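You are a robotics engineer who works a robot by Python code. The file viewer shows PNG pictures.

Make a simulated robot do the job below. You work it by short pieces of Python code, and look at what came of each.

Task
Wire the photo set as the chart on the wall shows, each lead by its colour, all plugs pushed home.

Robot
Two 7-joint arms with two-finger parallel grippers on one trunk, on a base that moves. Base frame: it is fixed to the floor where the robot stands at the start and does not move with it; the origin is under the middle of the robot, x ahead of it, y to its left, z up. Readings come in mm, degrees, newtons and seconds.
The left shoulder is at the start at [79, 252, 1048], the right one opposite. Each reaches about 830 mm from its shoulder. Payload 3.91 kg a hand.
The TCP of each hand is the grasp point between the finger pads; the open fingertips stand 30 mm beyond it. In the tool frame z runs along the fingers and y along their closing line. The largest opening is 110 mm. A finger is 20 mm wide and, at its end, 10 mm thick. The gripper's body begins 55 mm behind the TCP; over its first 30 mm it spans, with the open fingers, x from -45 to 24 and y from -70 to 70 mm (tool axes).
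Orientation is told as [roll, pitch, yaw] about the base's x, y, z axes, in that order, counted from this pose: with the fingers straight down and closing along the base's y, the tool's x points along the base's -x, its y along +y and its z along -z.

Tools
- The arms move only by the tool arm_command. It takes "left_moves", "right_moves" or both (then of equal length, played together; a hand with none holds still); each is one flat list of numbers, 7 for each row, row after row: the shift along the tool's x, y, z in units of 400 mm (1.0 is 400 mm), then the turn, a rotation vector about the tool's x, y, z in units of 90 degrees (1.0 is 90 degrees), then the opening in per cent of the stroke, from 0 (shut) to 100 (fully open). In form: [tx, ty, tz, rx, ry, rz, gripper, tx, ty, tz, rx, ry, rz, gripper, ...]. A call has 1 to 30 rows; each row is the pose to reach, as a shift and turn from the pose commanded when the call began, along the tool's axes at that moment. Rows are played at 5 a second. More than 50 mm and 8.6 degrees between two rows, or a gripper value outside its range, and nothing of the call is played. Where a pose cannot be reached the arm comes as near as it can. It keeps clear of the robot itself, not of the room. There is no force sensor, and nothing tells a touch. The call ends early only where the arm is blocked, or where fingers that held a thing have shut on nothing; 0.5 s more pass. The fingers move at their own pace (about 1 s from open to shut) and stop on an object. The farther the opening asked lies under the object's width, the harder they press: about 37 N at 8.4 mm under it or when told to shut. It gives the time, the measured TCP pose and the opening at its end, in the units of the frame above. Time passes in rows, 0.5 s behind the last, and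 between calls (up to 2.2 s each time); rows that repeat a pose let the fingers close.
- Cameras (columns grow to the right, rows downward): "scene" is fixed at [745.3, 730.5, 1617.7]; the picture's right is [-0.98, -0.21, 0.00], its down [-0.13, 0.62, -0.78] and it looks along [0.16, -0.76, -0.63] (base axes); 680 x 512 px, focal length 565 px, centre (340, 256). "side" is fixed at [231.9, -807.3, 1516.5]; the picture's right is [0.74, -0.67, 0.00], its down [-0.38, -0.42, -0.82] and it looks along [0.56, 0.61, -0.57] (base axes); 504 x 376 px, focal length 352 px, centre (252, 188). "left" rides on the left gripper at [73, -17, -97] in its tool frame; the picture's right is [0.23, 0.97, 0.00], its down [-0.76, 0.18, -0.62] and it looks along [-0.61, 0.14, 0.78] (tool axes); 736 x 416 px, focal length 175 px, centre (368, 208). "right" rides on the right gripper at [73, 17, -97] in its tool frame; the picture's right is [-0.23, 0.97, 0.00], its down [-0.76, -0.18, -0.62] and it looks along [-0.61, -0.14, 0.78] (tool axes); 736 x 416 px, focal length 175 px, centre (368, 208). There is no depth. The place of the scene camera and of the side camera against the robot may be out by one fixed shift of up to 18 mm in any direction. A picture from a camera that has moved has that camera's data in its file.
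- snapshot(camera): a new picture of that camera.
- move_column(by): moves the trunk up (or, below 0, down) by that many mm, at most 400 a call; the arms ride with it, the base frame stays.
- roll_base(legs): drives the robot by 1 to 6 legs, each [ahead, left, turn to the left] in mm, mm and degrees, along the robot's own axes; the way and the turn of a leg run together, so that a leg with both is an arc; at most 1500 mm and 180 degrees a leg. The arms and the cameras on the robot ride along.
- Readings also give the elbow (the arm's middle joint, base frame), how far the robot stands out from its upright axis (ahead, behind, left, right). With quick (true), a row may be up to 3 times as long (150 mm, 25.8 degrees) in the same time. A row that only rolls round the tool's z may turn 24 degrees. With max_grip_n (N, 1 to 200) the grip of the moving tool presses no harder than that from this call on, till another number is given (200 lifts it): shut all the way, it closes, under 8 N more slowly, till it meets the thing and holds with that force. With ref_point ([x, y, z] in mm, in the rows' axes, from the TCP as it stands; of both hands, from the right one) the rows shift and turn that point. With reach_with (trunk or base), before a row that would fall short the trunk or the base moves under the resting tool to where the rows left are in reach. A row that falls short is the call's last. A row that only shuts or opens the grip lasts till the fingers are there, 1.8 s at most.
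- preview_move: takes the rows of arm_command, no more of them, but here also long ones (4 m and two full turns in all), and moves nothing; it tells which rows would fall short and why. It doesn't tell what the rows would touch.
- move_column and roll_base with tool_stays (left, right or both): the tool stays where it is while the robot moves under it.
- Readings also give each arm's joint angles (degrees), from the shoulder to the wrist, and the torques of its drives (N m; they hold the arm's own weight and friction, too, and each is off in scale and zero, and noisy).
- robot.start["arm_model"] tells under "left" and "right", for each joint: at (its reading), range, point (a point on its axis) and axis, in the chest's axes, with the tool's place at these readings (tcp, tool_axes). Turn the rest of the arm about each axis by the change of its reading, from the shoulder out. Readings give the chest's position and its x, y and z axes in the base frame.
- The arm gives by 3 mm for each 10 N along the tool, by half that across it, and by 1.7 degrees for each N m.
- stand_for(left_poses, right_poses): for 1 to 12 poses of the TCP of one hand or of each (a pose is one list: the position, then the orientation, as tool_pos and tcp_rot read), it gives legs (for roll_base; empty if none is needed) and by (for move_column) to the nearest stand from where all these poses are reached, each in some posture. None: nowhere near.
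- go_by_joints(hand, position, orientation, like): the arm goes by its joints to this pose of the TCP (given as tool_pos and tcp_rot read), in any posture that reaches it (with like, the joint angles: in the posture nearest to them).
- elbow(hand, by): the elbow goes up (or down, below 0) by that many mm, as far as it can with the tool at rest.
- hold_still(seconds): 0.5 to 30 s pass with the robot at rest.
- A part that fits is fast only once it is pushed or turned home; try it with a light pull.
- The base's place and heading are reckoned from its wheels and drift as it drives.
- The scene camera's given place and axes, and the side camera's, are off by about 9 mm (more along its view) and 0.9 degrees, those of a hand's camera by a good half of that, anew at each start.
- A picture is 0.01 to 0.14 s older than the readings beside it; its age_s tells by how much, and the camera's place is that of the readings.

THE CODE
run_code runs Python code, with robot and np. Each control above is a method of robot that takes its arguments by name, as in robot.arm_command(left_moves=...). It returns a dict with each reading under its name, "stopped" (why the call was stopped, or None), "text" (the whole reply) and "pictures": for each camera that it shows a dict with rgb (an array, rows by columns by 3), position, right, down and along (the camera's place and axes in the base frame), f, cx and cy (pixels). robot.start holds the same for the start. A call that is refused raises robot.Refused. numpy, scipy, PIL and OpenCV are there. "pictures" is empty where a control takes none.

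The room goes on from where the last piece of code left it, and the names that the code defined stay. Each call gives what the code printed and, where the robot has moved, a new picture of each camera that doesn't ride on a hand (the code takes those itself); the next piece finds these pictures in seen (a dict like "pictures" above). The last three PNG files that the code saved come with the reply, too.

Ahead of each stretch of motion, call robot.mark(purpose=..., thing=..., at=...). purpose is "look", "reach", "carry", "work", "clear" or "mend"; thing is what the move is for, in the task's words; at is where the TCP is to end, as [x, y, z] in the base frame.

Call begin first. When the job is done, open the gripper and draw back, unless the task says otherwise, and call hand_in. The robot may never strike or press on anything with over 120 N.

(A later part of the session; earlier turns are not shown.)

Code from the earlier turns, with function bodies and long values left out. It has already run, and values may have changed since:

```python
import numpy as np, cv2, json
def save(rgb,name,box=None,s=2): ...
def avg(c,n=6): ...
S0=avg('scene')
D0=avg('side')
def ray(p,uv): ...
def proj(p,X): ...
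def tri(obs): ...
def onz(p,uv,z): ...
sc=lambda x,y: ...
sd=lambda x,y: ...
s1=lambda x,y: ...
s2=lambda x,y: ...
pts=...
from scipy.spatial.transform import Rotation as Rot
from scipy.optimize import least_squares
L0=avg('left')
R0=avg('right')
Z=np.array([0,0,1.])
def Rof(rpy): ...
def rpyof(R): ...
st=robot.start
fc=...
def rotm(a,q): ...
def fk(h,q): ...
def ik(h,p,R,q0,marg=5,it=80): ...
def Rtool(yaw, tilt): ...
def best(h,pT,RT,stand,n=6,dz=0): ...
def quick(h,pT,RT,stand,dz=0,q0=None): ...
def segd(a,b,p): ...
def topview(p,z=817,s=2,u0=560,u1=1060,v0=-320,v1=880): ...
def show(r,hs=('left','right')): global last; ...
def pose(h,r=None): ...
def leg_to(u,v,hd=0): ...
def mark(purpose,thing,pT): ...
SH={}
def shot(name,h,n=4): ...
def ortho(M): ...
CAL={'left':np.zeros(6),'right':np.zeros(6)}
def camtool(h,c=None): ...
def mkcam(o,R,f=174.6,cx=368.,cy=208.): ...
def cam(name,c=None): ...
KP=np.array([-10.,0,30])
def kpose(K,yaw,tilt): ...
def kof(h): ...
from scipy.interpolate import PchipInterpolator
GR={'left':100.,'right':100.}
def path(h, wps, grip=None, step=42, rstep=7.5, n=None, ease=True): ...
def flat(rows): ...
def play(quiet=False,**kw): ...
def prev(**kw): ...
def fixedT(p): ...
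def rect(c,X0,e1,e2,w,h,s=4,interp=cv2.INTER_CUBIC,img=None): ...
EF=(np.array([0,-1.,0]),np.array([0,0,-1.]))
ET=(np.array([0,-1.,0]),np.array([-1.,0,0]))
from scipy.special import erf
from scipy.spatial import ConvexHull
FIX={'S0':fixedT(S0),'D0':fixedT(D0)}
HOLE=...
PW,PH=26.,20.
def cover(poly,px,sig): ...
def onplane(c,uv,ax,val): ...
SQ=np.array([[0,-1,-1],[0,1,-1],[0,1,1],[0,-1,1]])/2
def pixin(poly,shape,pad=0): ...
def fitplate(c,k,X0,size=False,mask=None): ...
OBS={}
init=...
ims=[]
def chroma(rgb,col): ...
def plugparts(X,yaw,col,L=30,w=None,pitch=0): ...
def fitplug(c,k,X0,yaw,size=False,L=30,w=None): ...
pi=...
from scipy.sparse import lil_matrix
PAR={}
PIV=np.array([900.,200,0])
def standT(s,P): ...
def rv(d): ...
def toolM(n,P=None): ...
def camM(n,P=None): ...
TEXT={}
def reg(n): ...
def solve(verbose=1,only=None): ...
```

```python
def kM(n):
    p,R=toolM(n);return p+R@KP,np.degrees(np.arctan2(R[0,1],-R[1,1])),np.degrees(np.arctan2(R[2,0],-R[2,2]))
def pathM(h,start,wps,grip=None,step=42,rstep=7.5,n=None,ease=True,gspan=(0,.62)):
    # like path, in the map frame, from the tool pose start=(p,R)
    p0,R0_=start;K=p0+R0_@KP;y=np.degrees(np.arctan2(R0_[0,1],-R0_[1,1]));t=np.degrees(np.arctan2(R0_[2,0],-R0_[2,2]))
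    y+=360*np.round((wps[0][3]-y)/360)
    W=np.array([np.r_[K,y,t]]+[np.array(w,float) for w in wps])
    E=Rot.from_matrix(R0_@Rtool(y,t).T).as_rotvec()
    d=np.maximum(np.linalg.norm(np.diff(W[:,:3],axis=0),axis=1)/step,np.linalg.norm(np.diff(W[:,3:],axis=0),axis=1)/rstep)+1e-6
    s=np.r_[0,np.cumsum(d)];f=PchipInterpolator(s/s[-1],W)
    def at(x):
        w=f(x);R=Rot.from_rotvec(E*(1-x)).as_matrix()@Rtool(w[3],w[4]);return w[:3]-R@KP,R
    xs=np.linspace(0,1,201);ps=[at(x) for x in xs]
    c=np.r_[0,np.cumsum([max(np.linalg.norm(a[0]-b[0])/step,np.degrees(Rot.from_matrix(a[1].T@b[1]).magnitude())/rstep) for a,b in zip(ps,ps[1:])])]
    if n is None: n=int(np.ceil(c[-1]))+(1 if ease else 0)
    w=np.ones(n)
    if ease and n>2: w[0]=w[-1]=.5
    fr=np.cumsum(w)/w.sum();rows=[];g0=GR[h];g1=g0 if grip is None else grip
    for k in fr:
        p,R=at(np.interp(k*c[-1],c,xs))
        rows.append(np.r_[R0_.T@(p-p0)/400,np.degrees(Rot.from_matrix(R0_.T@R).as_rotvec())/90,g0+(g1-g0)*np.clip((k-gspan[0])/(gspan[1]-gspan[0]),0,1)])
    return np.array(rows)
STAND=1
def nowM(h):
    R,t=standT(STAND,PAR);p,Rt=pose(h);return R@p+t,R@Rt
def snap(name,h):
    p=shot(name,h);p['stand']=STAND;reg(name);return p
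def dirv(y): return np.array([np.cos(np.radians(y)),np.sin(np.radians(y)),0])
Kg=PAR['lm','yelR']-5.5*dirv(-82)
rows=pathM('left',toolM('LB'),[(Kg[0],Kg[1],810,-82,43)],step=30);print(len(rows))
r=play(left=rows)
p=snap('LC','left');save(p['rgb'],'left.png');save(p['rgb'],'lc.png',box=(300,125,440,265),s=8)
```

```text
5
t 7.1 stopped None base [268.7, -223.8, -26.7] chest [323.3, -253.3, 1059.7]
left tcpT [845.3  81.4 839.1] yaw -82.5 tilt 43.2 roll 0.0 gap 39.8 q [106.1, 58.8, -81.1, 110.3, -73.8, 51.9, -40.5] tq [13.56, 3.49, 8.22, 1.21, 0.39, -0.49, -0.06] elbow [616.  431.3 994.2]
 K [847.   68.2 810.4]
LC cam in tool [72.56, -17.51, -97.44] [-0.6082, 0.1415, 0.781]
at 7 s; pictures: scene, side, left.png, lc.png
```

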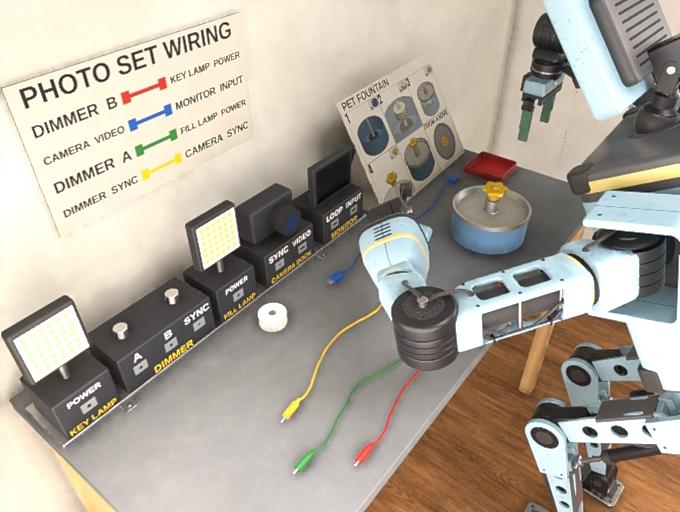

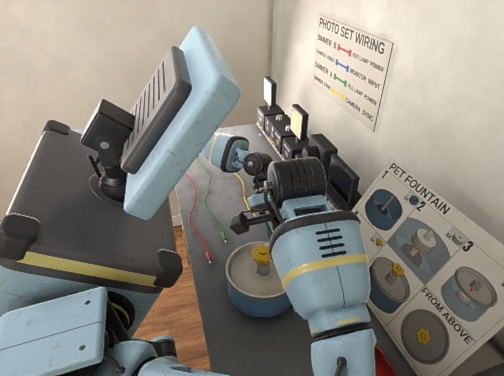

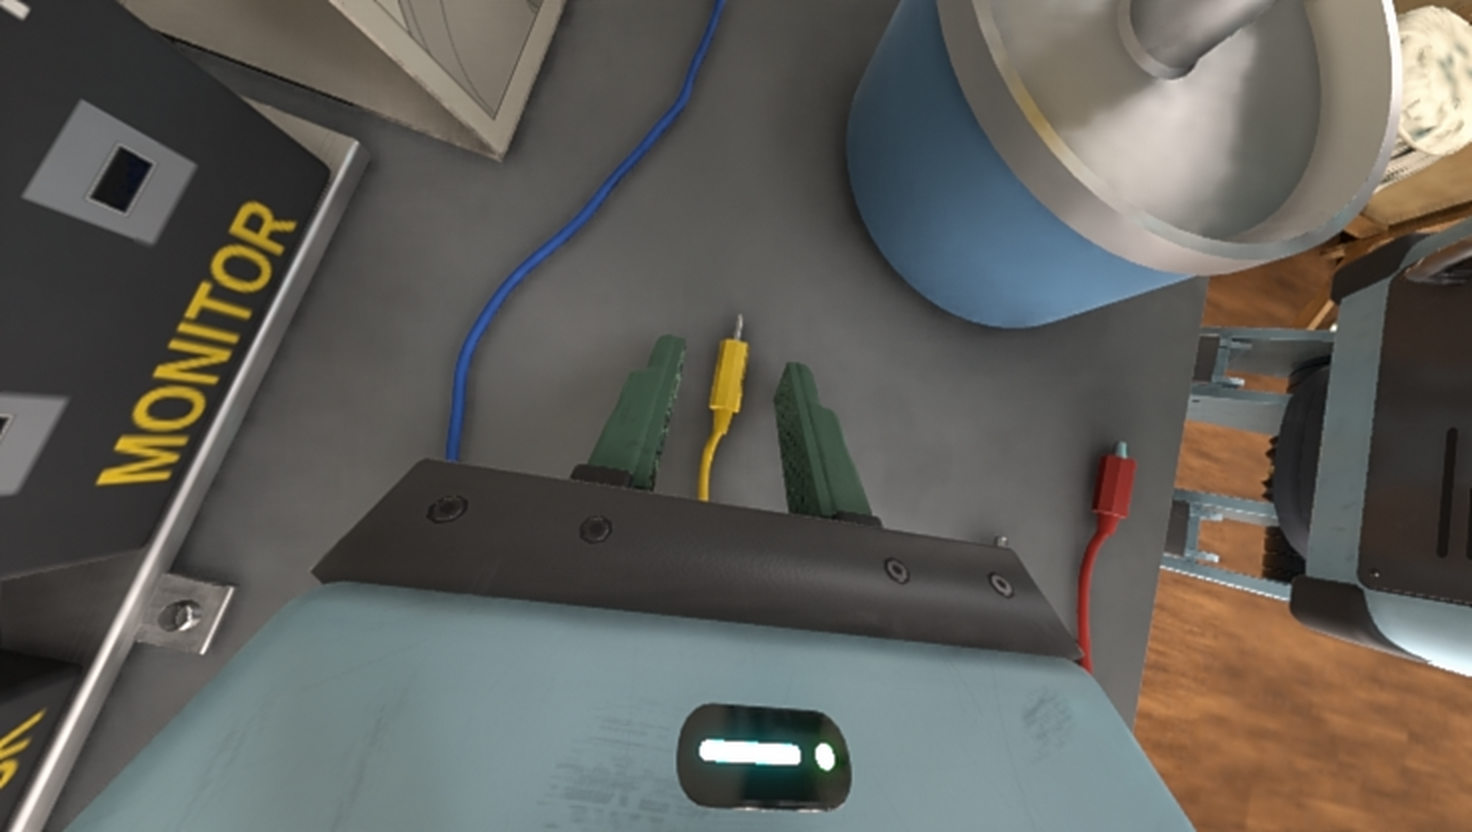

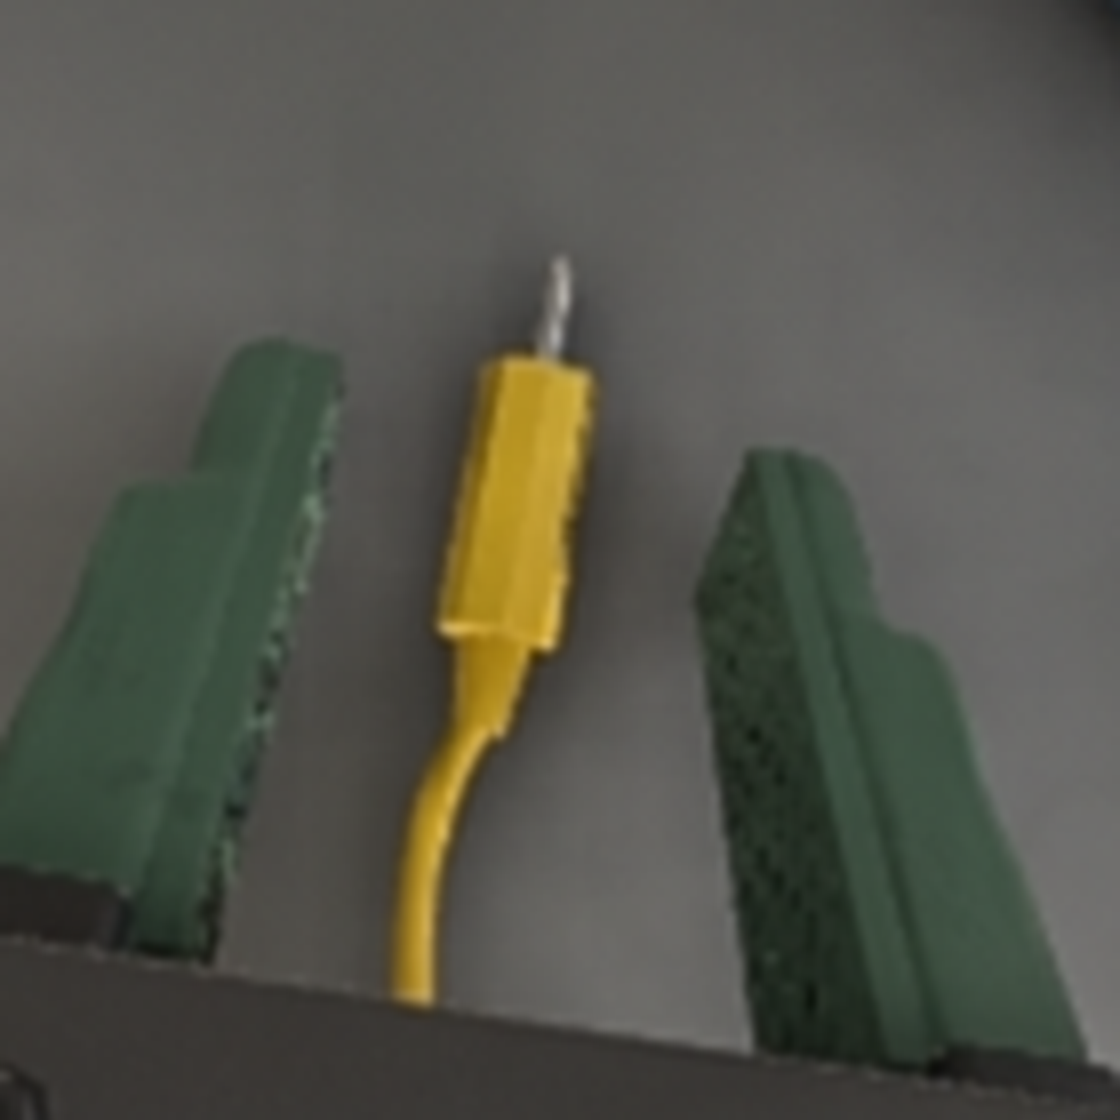

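```python
from scipy.ndimage import map_coordinates,gaussian_filter
lum=lambda rgb:np.asarray(rgb,float)@[.299,.587,.114]
def bodymask(h,gap=None,plug=False):
    m=np.ones((416,736),np.uint8)
    if h=='left': poly=np.array([(55,832),(280,598),(305,565),(415,453),(1018,540),(1090,652),(1205,832)])/2
    else: poly=np.array([(295,832),(392,672),(458,556),(1048,484),(1152,608),(1180,640),(1335,832)])/2
    cv2.fillPoly(m,[poly.round().astype(np.int32)],0)
    if gap is not None:
        c=mkcam(*camtool(h))
        for sg in(-1,1):
            X=np.array([[x,sg*(gap/2+y),z] for x in(-12,12) for y,z in[(-1,32),(13,32),(-1,-55),(30,-55),(20,10)]])
            q=proj(c,X);cv2.fillConvexPoly(m,q[ConvexHull(q).vertices].round().astype(np.int32),0)
    return m>0
def leadmask(rgb):
    r,g,b=[np.asarray(rgb,float)[...,i] for i in range(3)]
    m=((r-g>40)&(r-b>40)&(g<0.6*r))|((g-r>20)&(g-b>15))|((b-r>30)&(b-g>20))
    return cv2.dilate(m.astype(np.uint8),np.ones((5,5)))==0
def onU(c,px,u):
    d=c['along']+np.outer((px[:,0]-c['cx'])/c['f'],c['right'])+np.outer((px[:,1]-c['cy'])/c['f'],c['down'])
    return c['position']+d*((u-c['position'][0])/d[:,0])[:,None]
def visfrac(c,X,w,h,mask):
    a,b=np.meshgrid(np.linspace(-.5,.5,9),np.linspace(-.5,.5,7));Q=X+np.c_[0*a.ravel(),a.ravel()*w,b.ravel()*h]
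    if ((Q-c['position'])@c['along']).min()<15: return 0
    q=proj(c,Q).astype(int);ok=(q[:,0]>=1)&(q[:,0]<mask.shape[1]-1)&(q[:,1]>=1)&(q[:,1]<mask.shape[0]-1)
    return mask[q[ok,1],q[ok,0]].sum()/len(q)
def addtext(k,ref,v,z,w,h):
    X=np.array([PAR['g',0][0],v,z]);TEXT[k]=(ref,w,h);PAR['lm',k]=X;OBS[ref,k]=(proj(camM(ref),X),.1)
def fittext(n,k,mask):
    ref,w,h=TEXT[k];c=camM(n);cr=camM(ref);X=PAR['lm',k].copy();Xr=onplane(cr,OBS[ref,k][0],0,X[0])
    for sg in(2,.7):
        g=gaussian_filter(lum(c['rgb']),sg);gr=gaussian_filter(lum(cr['rgb']),sg)
        ij=pixin(proj(c,X+SQ*[0,w,h]),g.shape);ij=ij[mask[ij[:,1],ij[:,0]]];y=g[ij[:,1],ij[:,0]];Q=onU(c,ij+.5,X[0])
        def f(p):
            q=proj(cr,Q-X-[0,p[0],p[1]]+Xr)-.5;A=np.c_[np.ones(len(y)),map_coordinates(gr,[q[:,1],q[:,0]],order=1,mode='nearest')]
            return A@np.linalg.lstsq(A,y,rcond=None)[0]-y
        s=least_squares(f,[0,0],loss='soft_l1',f_scale=8);X=X+[0,*s.x]
    return X,proj(c,X),np.sqrt(np.mean(s.fun**2))/y.std()
def auto(n,skip=(),pr=True,text=True):
    c=camM(n);m=bodymask(SH[n]['h'],SH[n]['gap'])&leadmask(c['rgb']);out=[]
    my=m&(cv2.dilate((chroma(c['rgb'],'y')>45).astype(np.uint8),np.ones((3,3)))==0)
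    for k in HOLE:
        X=PAR['lm',k];OBS.pop((n,k),None) if not (n=='LB' and k=='csync') else 0
        if k in skip or visfrac(c,X,PW+6,PH+4,my)<.8 or ConvexHull(proj(c,X+SQ*[0,PW,PH])).volume<30: continue
        X2,uv,e,ex=fitplate(c,k,X,mask=my);out.append((k,(X2-X)[1:].round(1).tolist(),round(e)))
        if np.abs(X2-X).max()<9: OBS[n,k]=(uv,.15*max(1,np.linalg.norm(uv-[368,208])/175))
    for k,(ref,w,h) in TEXT.items():
        if n==ref or not text: continue
        X=PAR['lm',k];OBS.pop((n,k),None)
        if k in skip or visfrac(c,X,w,h,m)<.9 or ConvexHull(proj(c,X+SQ*[0,w,h])).volume<70: continue
        X2,uv,e=fittext(n,k,m);out.append((k,(X2-X)[1:].round(1).tolist(),round(float(e),2)))
        if e<.42 and np.abs(X2-X).max()<6: OBS[n,k]=(uv,.15*max(1,np.linalg.norm(uv-[368,208])/175))
    if pr: print(n,out)
PW,PH=26.3,20.1
addtext('tINPUT','LB',75.3,875.5,64,22);addtext('tLOOP','LB',147.5,875.5,64,22);addtext('tVIDEO','LB',260.6,875.5,64,22)
addtext('tMON','LB',138,821.5,52,17);addtext('tTOR','LB',85,821.5,52,17);addtext('tDOCK','LB',257,821.5,56,17)
save(rect(camM('LB'),(1016.7,210,855),*EF,360,110,4),'face.png',s=1)
auto('LC');auto('RA')
c=camM('LC')
for k,y in(('yelR',-82),('redR',-90)):
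    X,uv,yaw,e,ex=fitplug(c,k,PAR['lm',k],y,size=True);print(k,X,yaw,ex);OBS['LC',k]=(uv,.25)
OBS['LC','card']=(np.array([502/2,160/2]),.5);OBS['LC','screw1']=(np.array([181/2,616/2]),.5)
solve(1);print(kM('LC'),PAR['lm','yelR'],PAR['lm','card'],PAR['lm','screw1'])
save(np.vstack([rect(camM(n),PAR['lm','yelR'],dirv(-82),dirv(-172),80,30,16) for n in('LB','LC')]),'pl.png',s=1)
```

```text
LC [('input', [-0.9, -1.2], 7), ('tMON', [-1.0, -1.3], 0.25), ('tTOR', [-1.0, -1.3], 0.27)]
RA [('loop', [0.0, -0.1], 6), ('video', [-0.1, -0.0], 4), ('csync', [0.1, 0.0], 4), ('tLOOP', [-0.0, -0.2], 0.47), ('tVIDEO', [-0.0, -0.2], 0.55), ('tMON', [-0.4, 0.5], 0.54), ('tDOCK', [4.7, -4.5], 0.99)]
yelR [847.6  61.9 807.1] -81.49775179918898 [ 1.4 30.1 11.6]
redR [637.9  49.6 807.2] -89.49828769238113 [ 1.4 29.4 10.9]
rms 0.47 bad []
('st', 1) [0.0, 0.0, 0.07] +- [0.01, 0.01, 0.13]
('cal', 'left') [0.33, 1.51, 2.43, 0.37, 0.17, -0.37] +- [0.5, 0.33, 0.7, 0.11, 0.13, 0.12]
('cal', 'right') [5.79, -1.52, 5.05, 0.2, -0.15, -0.49] +- [0.58, 0.47, 0.68, 0.14, 0.18, 0.13]
('g', 0) [1016.67, 849.48, 1016.96, 807.01] +- [0.9, 1.05, 1.03, 0.94]
('fg', 0) [-0.54, 0.77, -0.1] +- [0.11, 0.22, 0.3]
('sh', 'LC') [-0.04, 0.58, 0.45, 0.02, -0.08, -0.01] +- [0.56, 0.51, 0.55, 0.13, 0.11, 0.1]
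(array([847.2,  68.8, 810.8]), np.float64(-82.44394234189699), np.float64(43.19535889694031)) [847.5  62.4 807. ] [971.1   2.9 800.7] [1006.2  207.2  802. ]
at 7 s; pictures: face.png, pl.png
```

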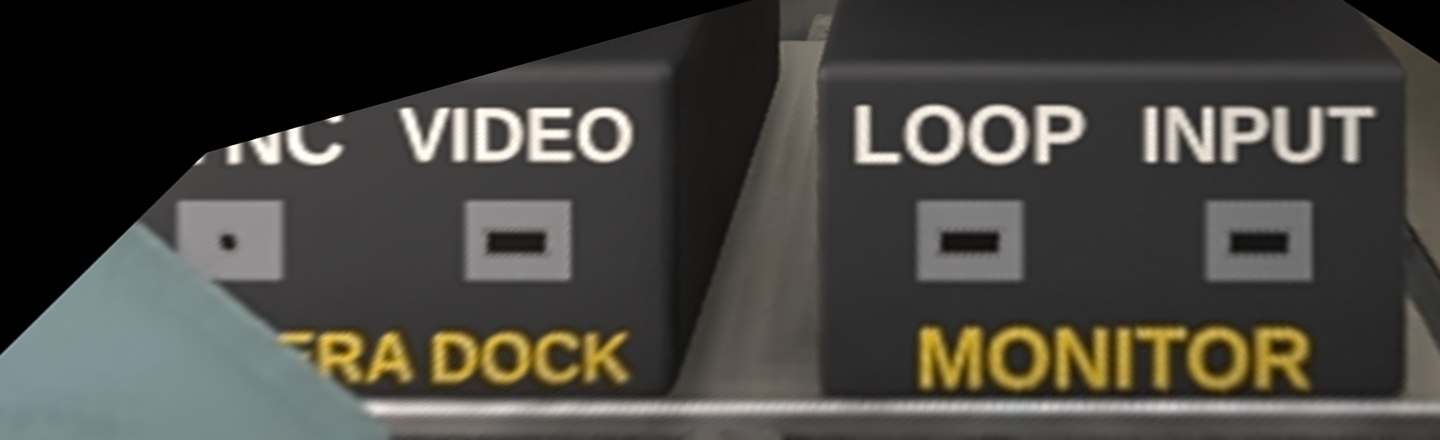

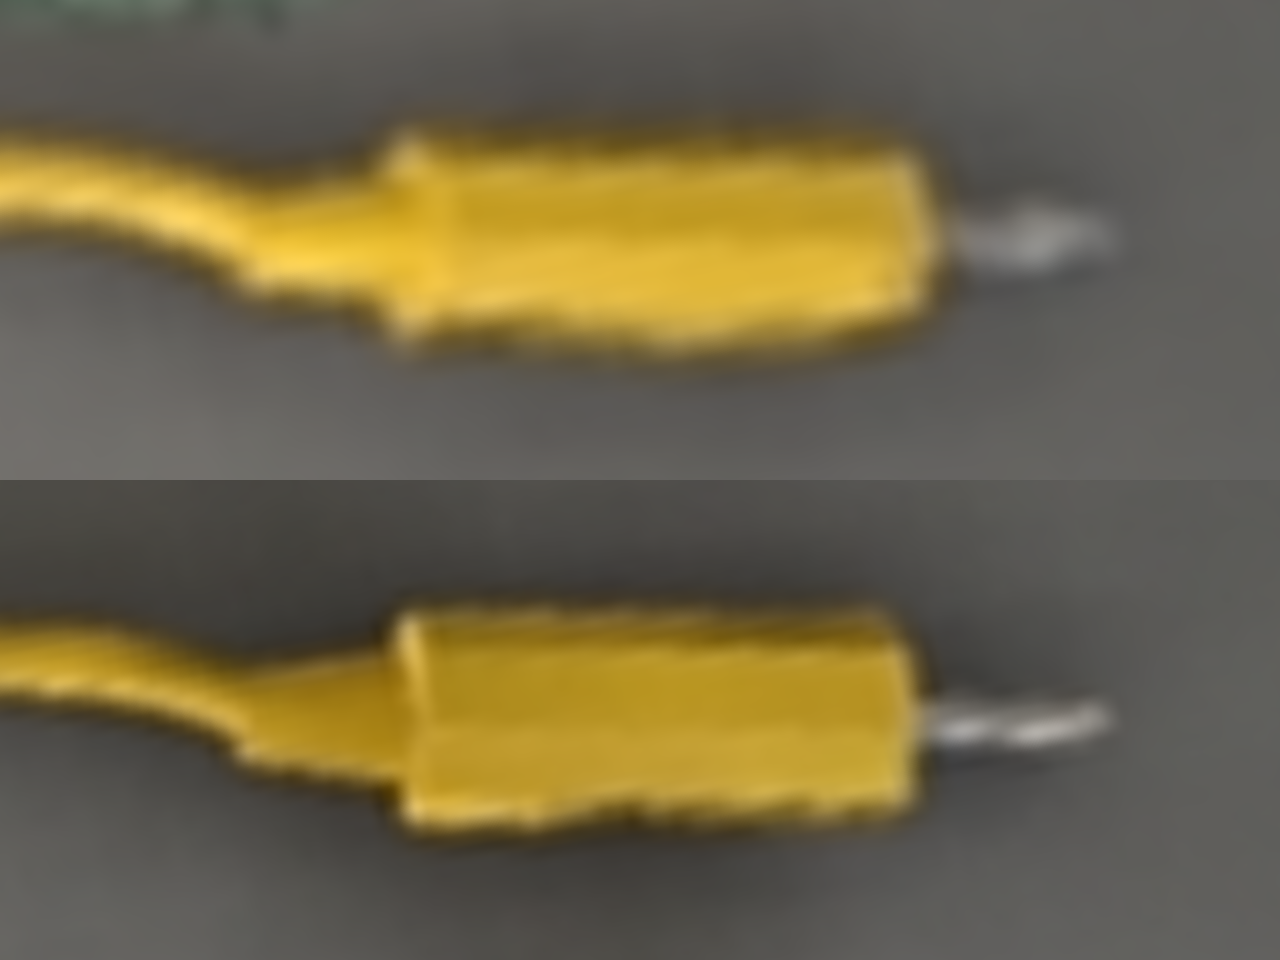

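```python
def withgrip(rows,g,n=1):
    e=np.repeat(rows[-1:],n,0);e[:,6]=g;return np.r_[rows,e]
Kg=PAR['lm','yelR']-5*dirv(-82)
rows=pathM('left',toolM('LC'),[(Kg[0],Kg[1],801.6,-82,43)],grip=22,n=2)
r=play(left=withgrip(rows,0))
p=snap('LD','left');save(p['rgb'],'ld.png',box=(310,135,430,255),s=9)
auto('LD');c=camM('LD')
OBS['LD','redR']=(fitplug(c,'redR',PAR['lm','redR'],-90)[1],.25)
solve(1);print(kM('LD'))
save(np.vstack([rect(camM(n),PAR['lm','yelR'],dirv(-82),dirv(-172),80,30,16) for n in('LC','LD')]),'pl.png',s=1)
```

```text
t 8.3 stopped None base [268.7, -223.8, -26.7] chest [323.3, -253.3, 1059.7]
left tcpT [845.1  81.8 828.6] yaw -82.0 tilt 42.7 roll 0.2 gap 11.0 q [105.3, 58.6, -81.7, 110.1, -74.9, 51.2, -40.0] tq [13.43, 3.39, 8.2, 1.07, 0.46, -0.43, -0.11] elbow [616.4 429.3 991.9]
 K [846.8  68.9 799.8]
LD cam in tool [74.06, -16.48, -96.8] [-0.6068, 0.1401, 0.7823]
LD [('tMON', [0.2, -1.0], 0.27), ('tTOR', [0.2, -1.0], 0.29)]
rms 0.47 bad []
('st', 1) [0.0, 0.0, 0.06] +- [0.01, 0.01, 0.13]
('cal', 'left') [0.35, 1.47, 2.35, 0.36, 0.17, -0.38] +- [0.49, 0.32, 0.7, 0.1, 0.13, 0.12]
('cal', 'right') [5.79, -1.51, 5.01, 0.2, -0.15, -0.49] +- [0.58, 0.47, 0.68, 0.14, 0.18, 0.13]
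('g', 0) [1016.83, 849.1, 1017.15, 806.65] +- [0.83, 1.0, 0.96, 0.88]
('fg', 0) [-0.53, 0.79, -0.11] +- [0.11, 0.22, 0.3]
('sh', 'LD') [-0.06, -0.05, 0.72, -0.01, 0.02, -0.02] +- [0.56, 0.44, 0.48, 0.12, 0.11, 0.09]
(array([846.8,  68.8, 800.5]), np.float64(-81.96789480535207), np.float64(42.703419031031586))
at 8 s; pictures: scene, side, ld.png, pl.png
```

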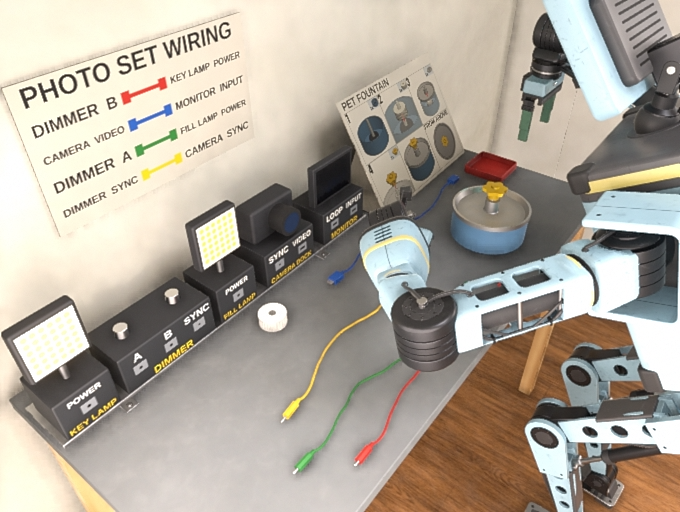

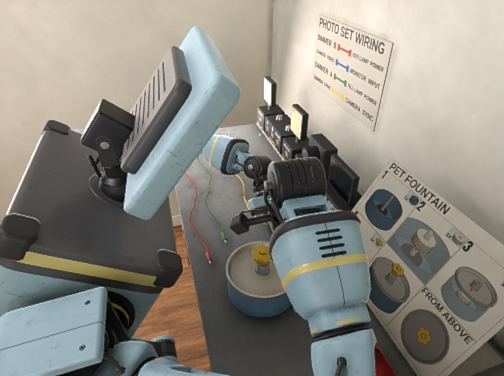

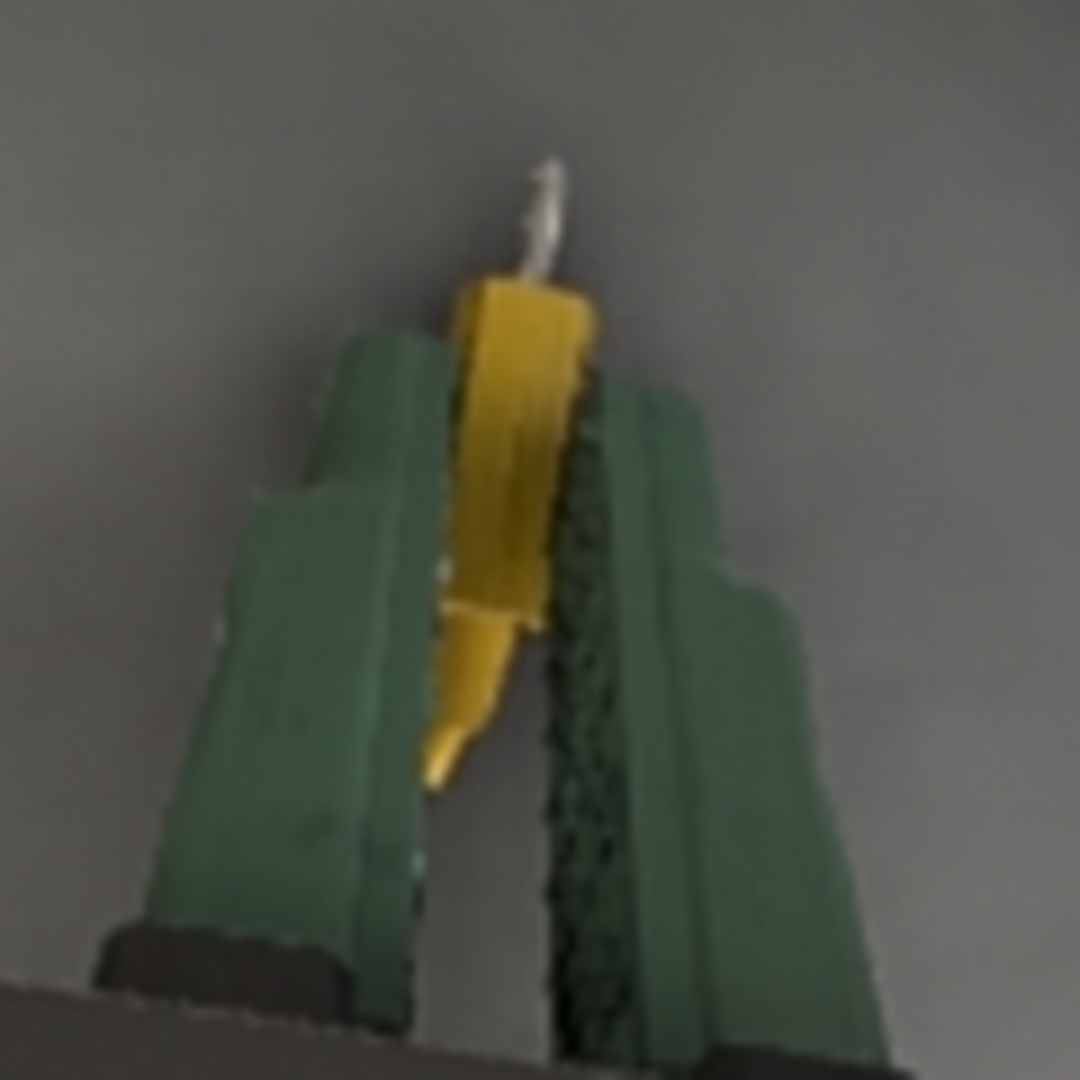

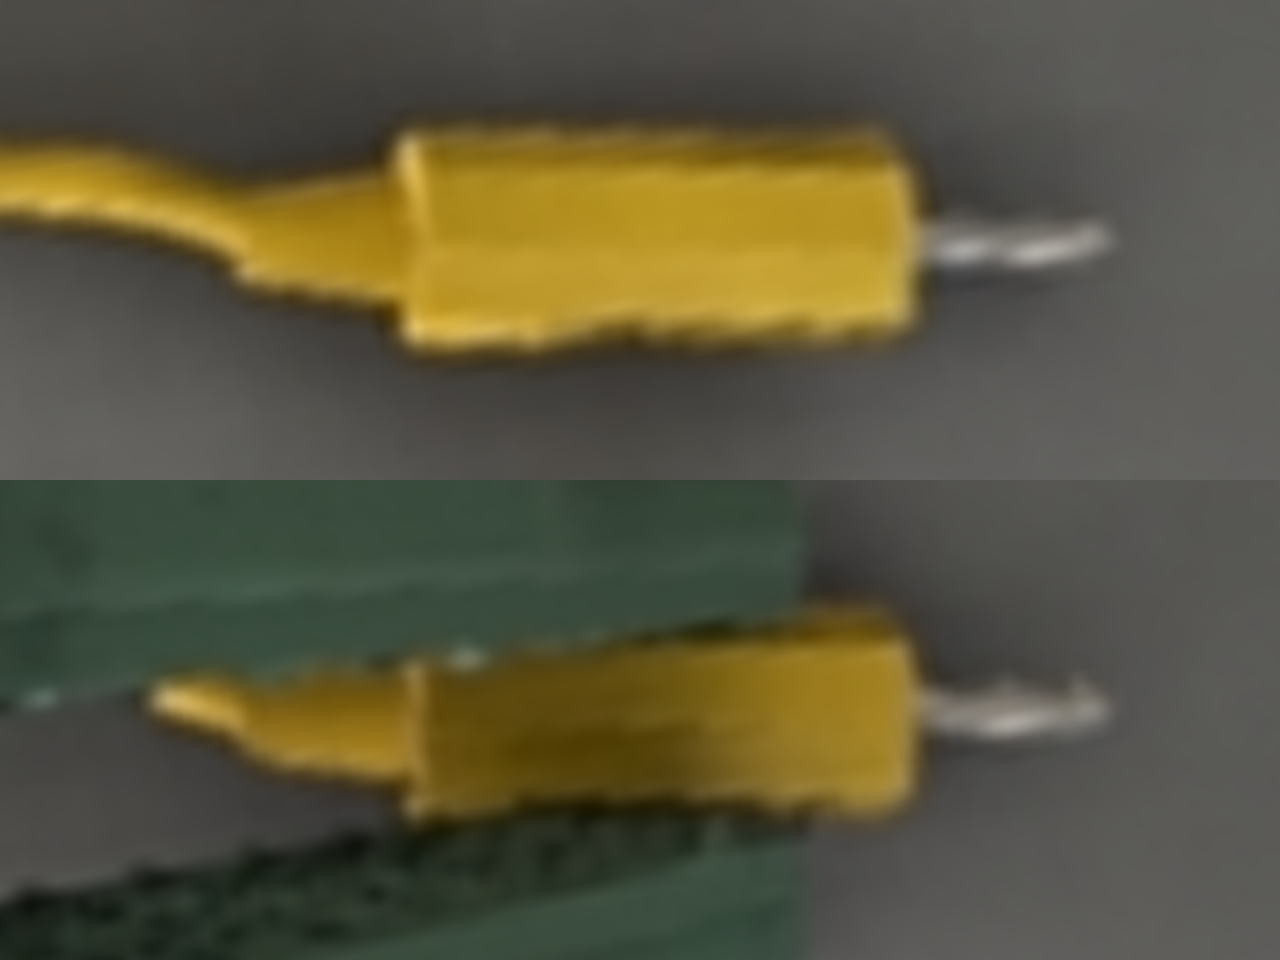

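```python
HELD={}
def sethold(h,n,Xtip): HELD[h]=(n,proj(camM(n),Xtip))
def tiptool(h):
    n,uv=HELD[h][:2];X=onz(camM(n),uv,PAR['g',0][3]+(HELD[h][2] if len(HELD[h])>2 else 0));p,R=toolM(n);return R.T@(X-p),kM(n)[2]
def Kfor(h,k,back,dv=0,dz=0,yaw=0):
    tt,tilt=tiptool(h);R=Rtool(yaw,tilt);K=PAR['lm',k]+[-back,dv,dz]+R@(KP-tt);return (*K,yaw,tilt)
sethold('left','LD',PAR['lm','yelR']+29.5*dirv(-82)-0.8*dirv(-172))
print(tiptool('left'))
w=Kfor('left','csync',-14);mark('carry','yellow lead plug to CAMERA SYNC',kpose(w[:3],*w[3:])[0])
w=Kfor('left','csync',45);K=kM('LD')[0]
rows=pathM('left',toolM('LD'),[(K[0]+2,K[1]+12,835,-80,42.7),(885,260,856,-20,42.7),w]);print(len(rows),w)
if prev(left=rows)['every row is in reach']:
    r=play(left=rows)
    p=snap('LE','left');save(p['rgb'],'left.png');save(p['rgb'],'le.png',box=(310,135,430,255),s=9)
    auto('LE');solve(1);print(kM('LE'))
    save(rect(camM('LE'),(1016.8,340,855),*EF,500,110,3),'face.png',s=1)
```

```text
(array([20.6, -0.6, 49.8]), np.float64(42.703419031031586))
13 (np.float64(935.921023191974), np.float64(331.9834912831205), np.float64(842.9395967068558), 0, np.float64(42.703419031031586))
every row is in reach
at 8 s; pictures: scene, side
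```

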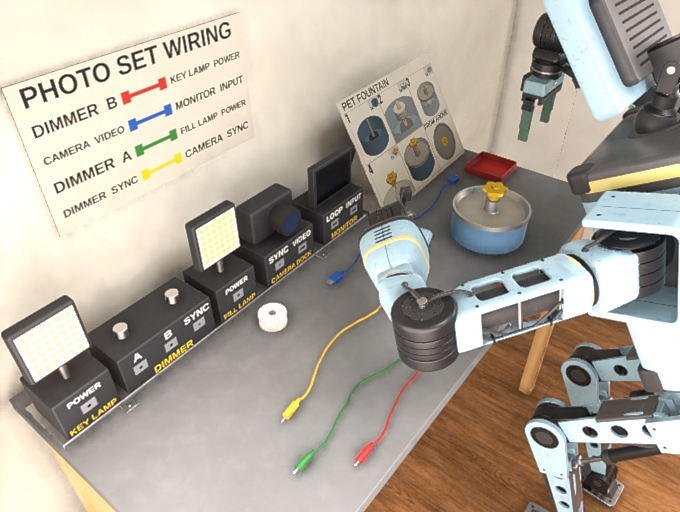

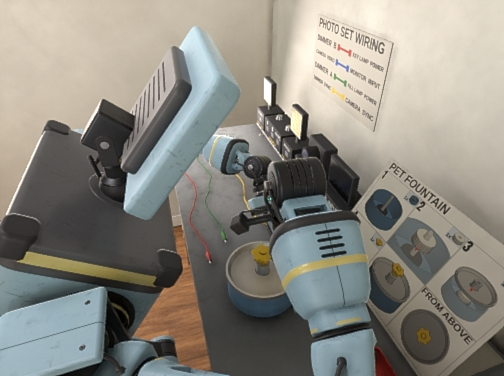

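```python
def ok(**kw): return prev(**kw)['text'].startswith('every row is in reach')
r=play(left=rows)
p=snap('LE','left');save(p['rgb'],'left.png');save(p['rgb'],'le.png',box=(310,135,430,255),s=9)
auto('LE');solve(1);print(kM('LE'))
save(rect(camM('LE'),(1016.8,340,855),*EF,500,110,3),'face.png',s=1)
```

```text
t 11.5 stopped None base [268.7, -223.8, -26.7] chest [323.4, -253.6, 1060.0]
left tcpT [923.3 331.1 872.4] yaw 0.0 tilt 42.8 roll -0.2 gap 11.0 q [110.3, 77.3, -81.9, 111.9, -123.5, 53.8, 45.6] tq [11.23, 4.17, 8.87, 0.55, -0.27, -0.41, -0.19] elbow [ 528.4  483.1 1031.6]
 K [936.3 331.3 843.6]
LE cam in tool [74.12, -17.6, -97.14] [-0.6071, 0.1417, 0.7819]
LE [('input', [1.4, 2.0], 6), ('loop', [1.1, 1.9], 5), ('video', [0.5, 1.8], 6), ('csync', [0.2, 2.1], 5), ('fill', [-0.8, 2.0], 7), ('dsync', [-2.0, 2.0], 7), ('tINPUT', [0.7, 1.7], 0.48), ('tLOOP', [0.6, 1.6], 0.33), ('tVIDEO', [0.2, 1.6], 0.19), ('tMON', [0.5, 2.0], 0.54), ('tTOR', [1.0, 2.5], 0.57), ('tDOCK', [0.2, 2.1], 0.46)]
rms 0.46 bad []
('st', 1) [0.0, 0.0, 0.12] +- [0.01, 0.01, 0.11]
('cal', 'left') [0.55, 1.58, 2.29, 0.39, 0.11, -0.33] +- [0.46, 0.26, 0.67, 0.09, 0.11, 0.1]
('cal', 'right') [5.9, -1.49, 4.94, 0.19, -0.17, -0.48] +- [0.57, 0.46, 0.66, 0.14, 0.18, 0.13]
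('g', 0) [1017.12, 849.5, 1017.21, 806.8] +- [0.6, 0.9, 0.6, 0.84]
('fg', 0) [-0.52, 0.82, -0.13] +- [0.11, 0.22, 0.29]
('sh', 'LE') [-0.31, -0.02, -0.43, 0.03, 0.05, 0.02] +- [0.57, 0.63, 0.51, 0.1, 0.14, 0.09]
(array([935.7, 331.3, 843.2]), np.float64(0.14762887299246433), np.float64(42.747082527633964))
at 12 s; pictures: scene, side, left.png, le.png, face.png
```

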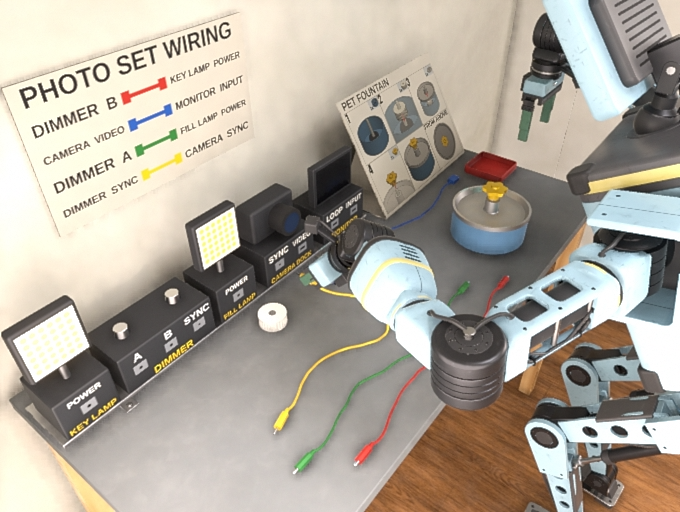

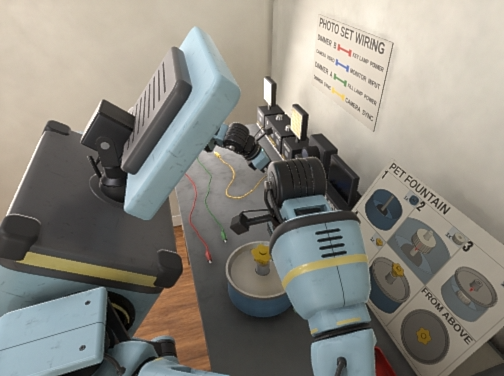

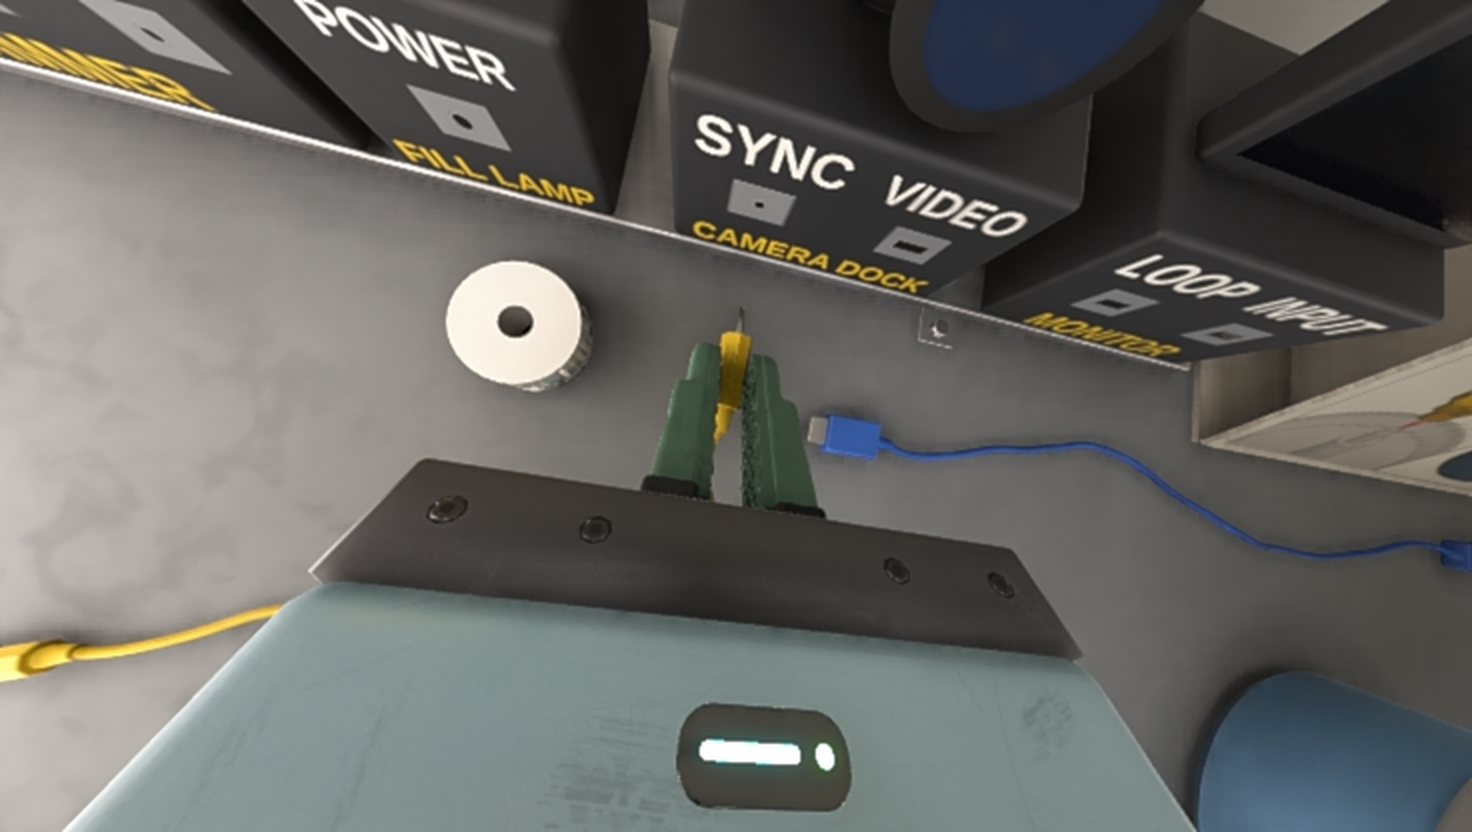

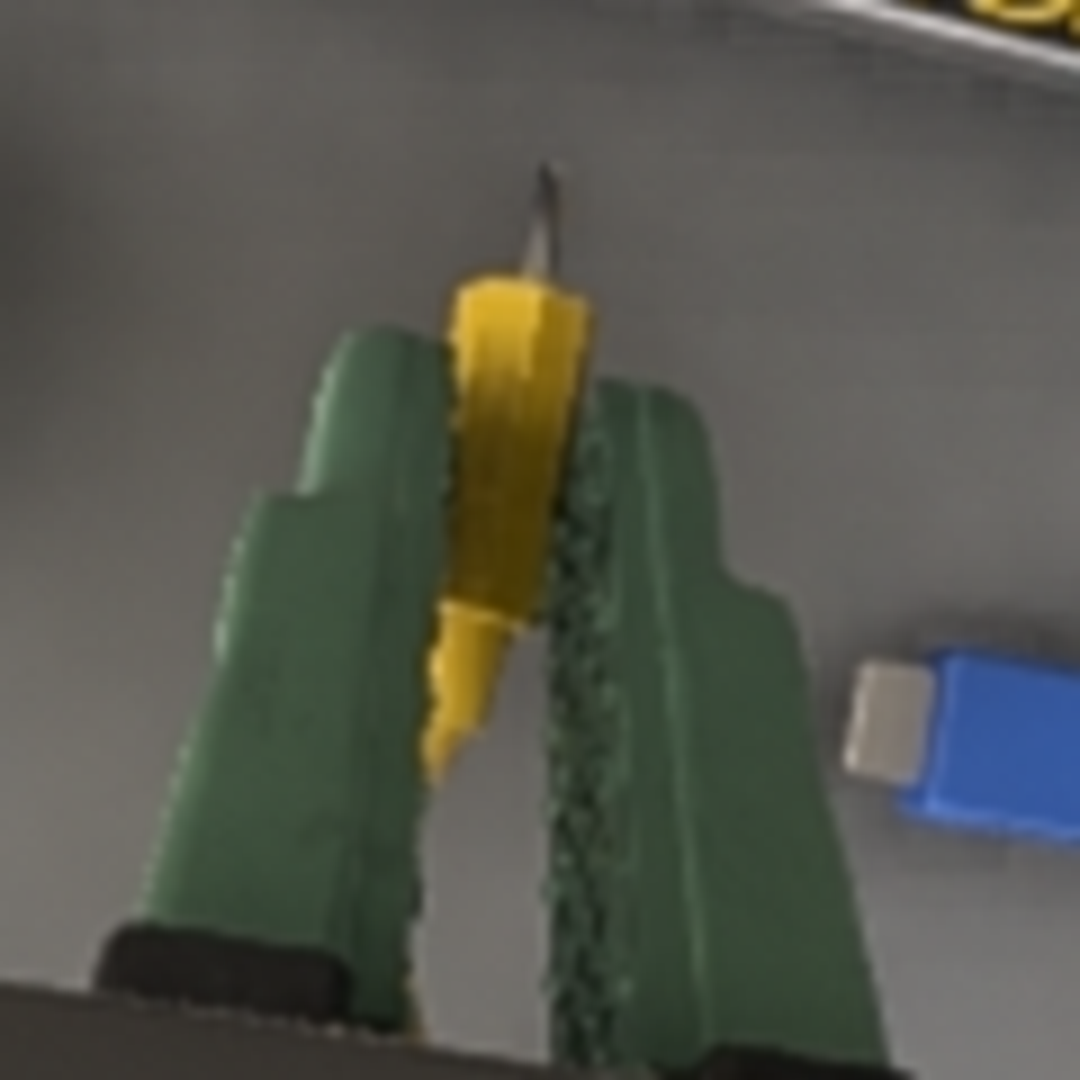

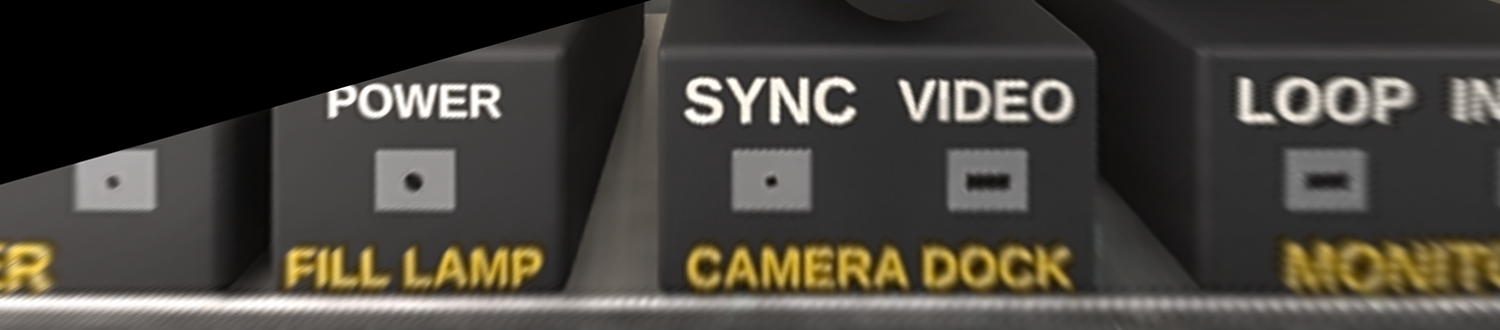

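```python
c=camM('LE')
X,uv,yaw,e,ex=fitplug(c,'blueL',PAR['lm','blueL'],90,size=True);print(X,yaw,ex);OBS['LE','blueL']=(uv,.4)
OBS['LE','filter']=(np.array([515/2,321/2]),.4);OBS['LE','screw1']=(np.array([939/2,327/2]),.6);OBS['LE','card']=(np.array([1194/2,441/2]),.6)
addtext('tSYNCc','LE',332.7,875.5,64,22);addtext('tCAM','LE',326,821.5,72,17);addtext('tFILL','LE',451.8,821.5,88,17)
solve(0);print(tiptool('left'),PAR['g',0])
def rep(n,k):
    h=SH[n]['h'];tt,tilt=tiptool(h);p,R=toolM(n);K,y,t=kM(n)
    print(n,'tip - socket',np.round(p+R@tt-PAR['lm',k],2).tolist(),'yaw %.2f pitch %.2f roll %.2f'%(y,t-tilt,np.degrees(np.arcsin(R[2,1]))))
def zoom(ns,name='z.png',box=None,s=9):
    h=SH[ns[0]]['h'];box=box or ((335,130,405,225) if h=='left' else (335,138,405,233))
    save(np.hstack([np.asarray(SH[n]['rgb'])[box[1]:box[3],box[0]:box[2]] for n in ns]),name,s=s)
rows=pathM('left',toolM('LE'),[Kfor('left','csync',3)],step=20)
r=play(left=rows)
p=snap('LF','left');auto('LF');solve(0);rep('LF','csync');save(p['rgb'],'left.png');zoom(['LD','LF'],s=11)
```

```text
[928.9 253.7 806.8] 89.8100696003345 [ 1.3 26.2 20.5]
rms 0.45 bad []
('st', 1) [0.0, 0.0, 0.13] +- [0.01, 0.01, 0.11]
('sh', 'LE') [-0.31, -0.01, -0.32, 0.02, 0.07, 0.01] +- [0.57, 0.63, 0.5, 0.1, 0.14, 0.09]
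(array([20.5, -0.6, 49.9]), np.float64(42.71025649116475)) [1017.1  849.6 1017.2  806.8]
t 13.4 stopped None base [268.7, -223.8, -26.7] chest [323.4, -253.7, 1060.0]
left tcpT [963.9 331.2 873.2] yaw -0.1 tilt 43.0 roll 0.1 gap 11.0 q [110.3, 71.1, -80.7, 102.6, -121.3, 53.0, 41.4] tq [13.14, 3.44, 8.72, -0.23, -0.16, -0.39, -0.14] elbow [ 558.7  471.5 1022.5]
 K [977.  331.1 844.4]
LF cam in tool [72.96, -18.19, -94.87] [-0.6083, 0.1413, 0.781]
LF [('input', [-5.0, -1.0], 6), ('loop', [-3.8, -1.0], 7), ('video', [-2.0, -0.9], 8), ('csync', [-0.7, -0.4], 7), ('fill', [0.7, -0.2], 9), ('dsync', [1.3, -0.0], 7), ('tINPUT', [-5.1, -0.5], 0.62), ('tLOOP', [-3.7, -0.6], 0.52), ('tVIDEO', [-1.8, -0.5], 0.39), ('tMON', [-4.2, -2.0], 0.57), ('tTOR', [-10.0, -4.5], 0.96), ('tDOCK', [-1.9, -1.6], 0.67), ('tSYNCc', [-0.9, -0.3], 0.21), ('tCAM', [-0.9, -1.1], 0.57), ('tFILL', [0.6, -0.7], 0.57)]
rms 0.45 bad []
('st', 1) [0.0, 0.0, 0.14] +- [0.01, 0.01, 0.1]
('sh', 'LF') [0.53, 0.27, -0.91, -0.01, 0.04, 0.04] +- [0.49, 0.5, 0.43, 0.08, 0.13, 0.08]
LF tip - socket [-3.66, -0.34, -0.15] yaw 0.04 pitch 0.25 roll 0.15
at 13 s; pictures: scene, side, left.png, z.png
```

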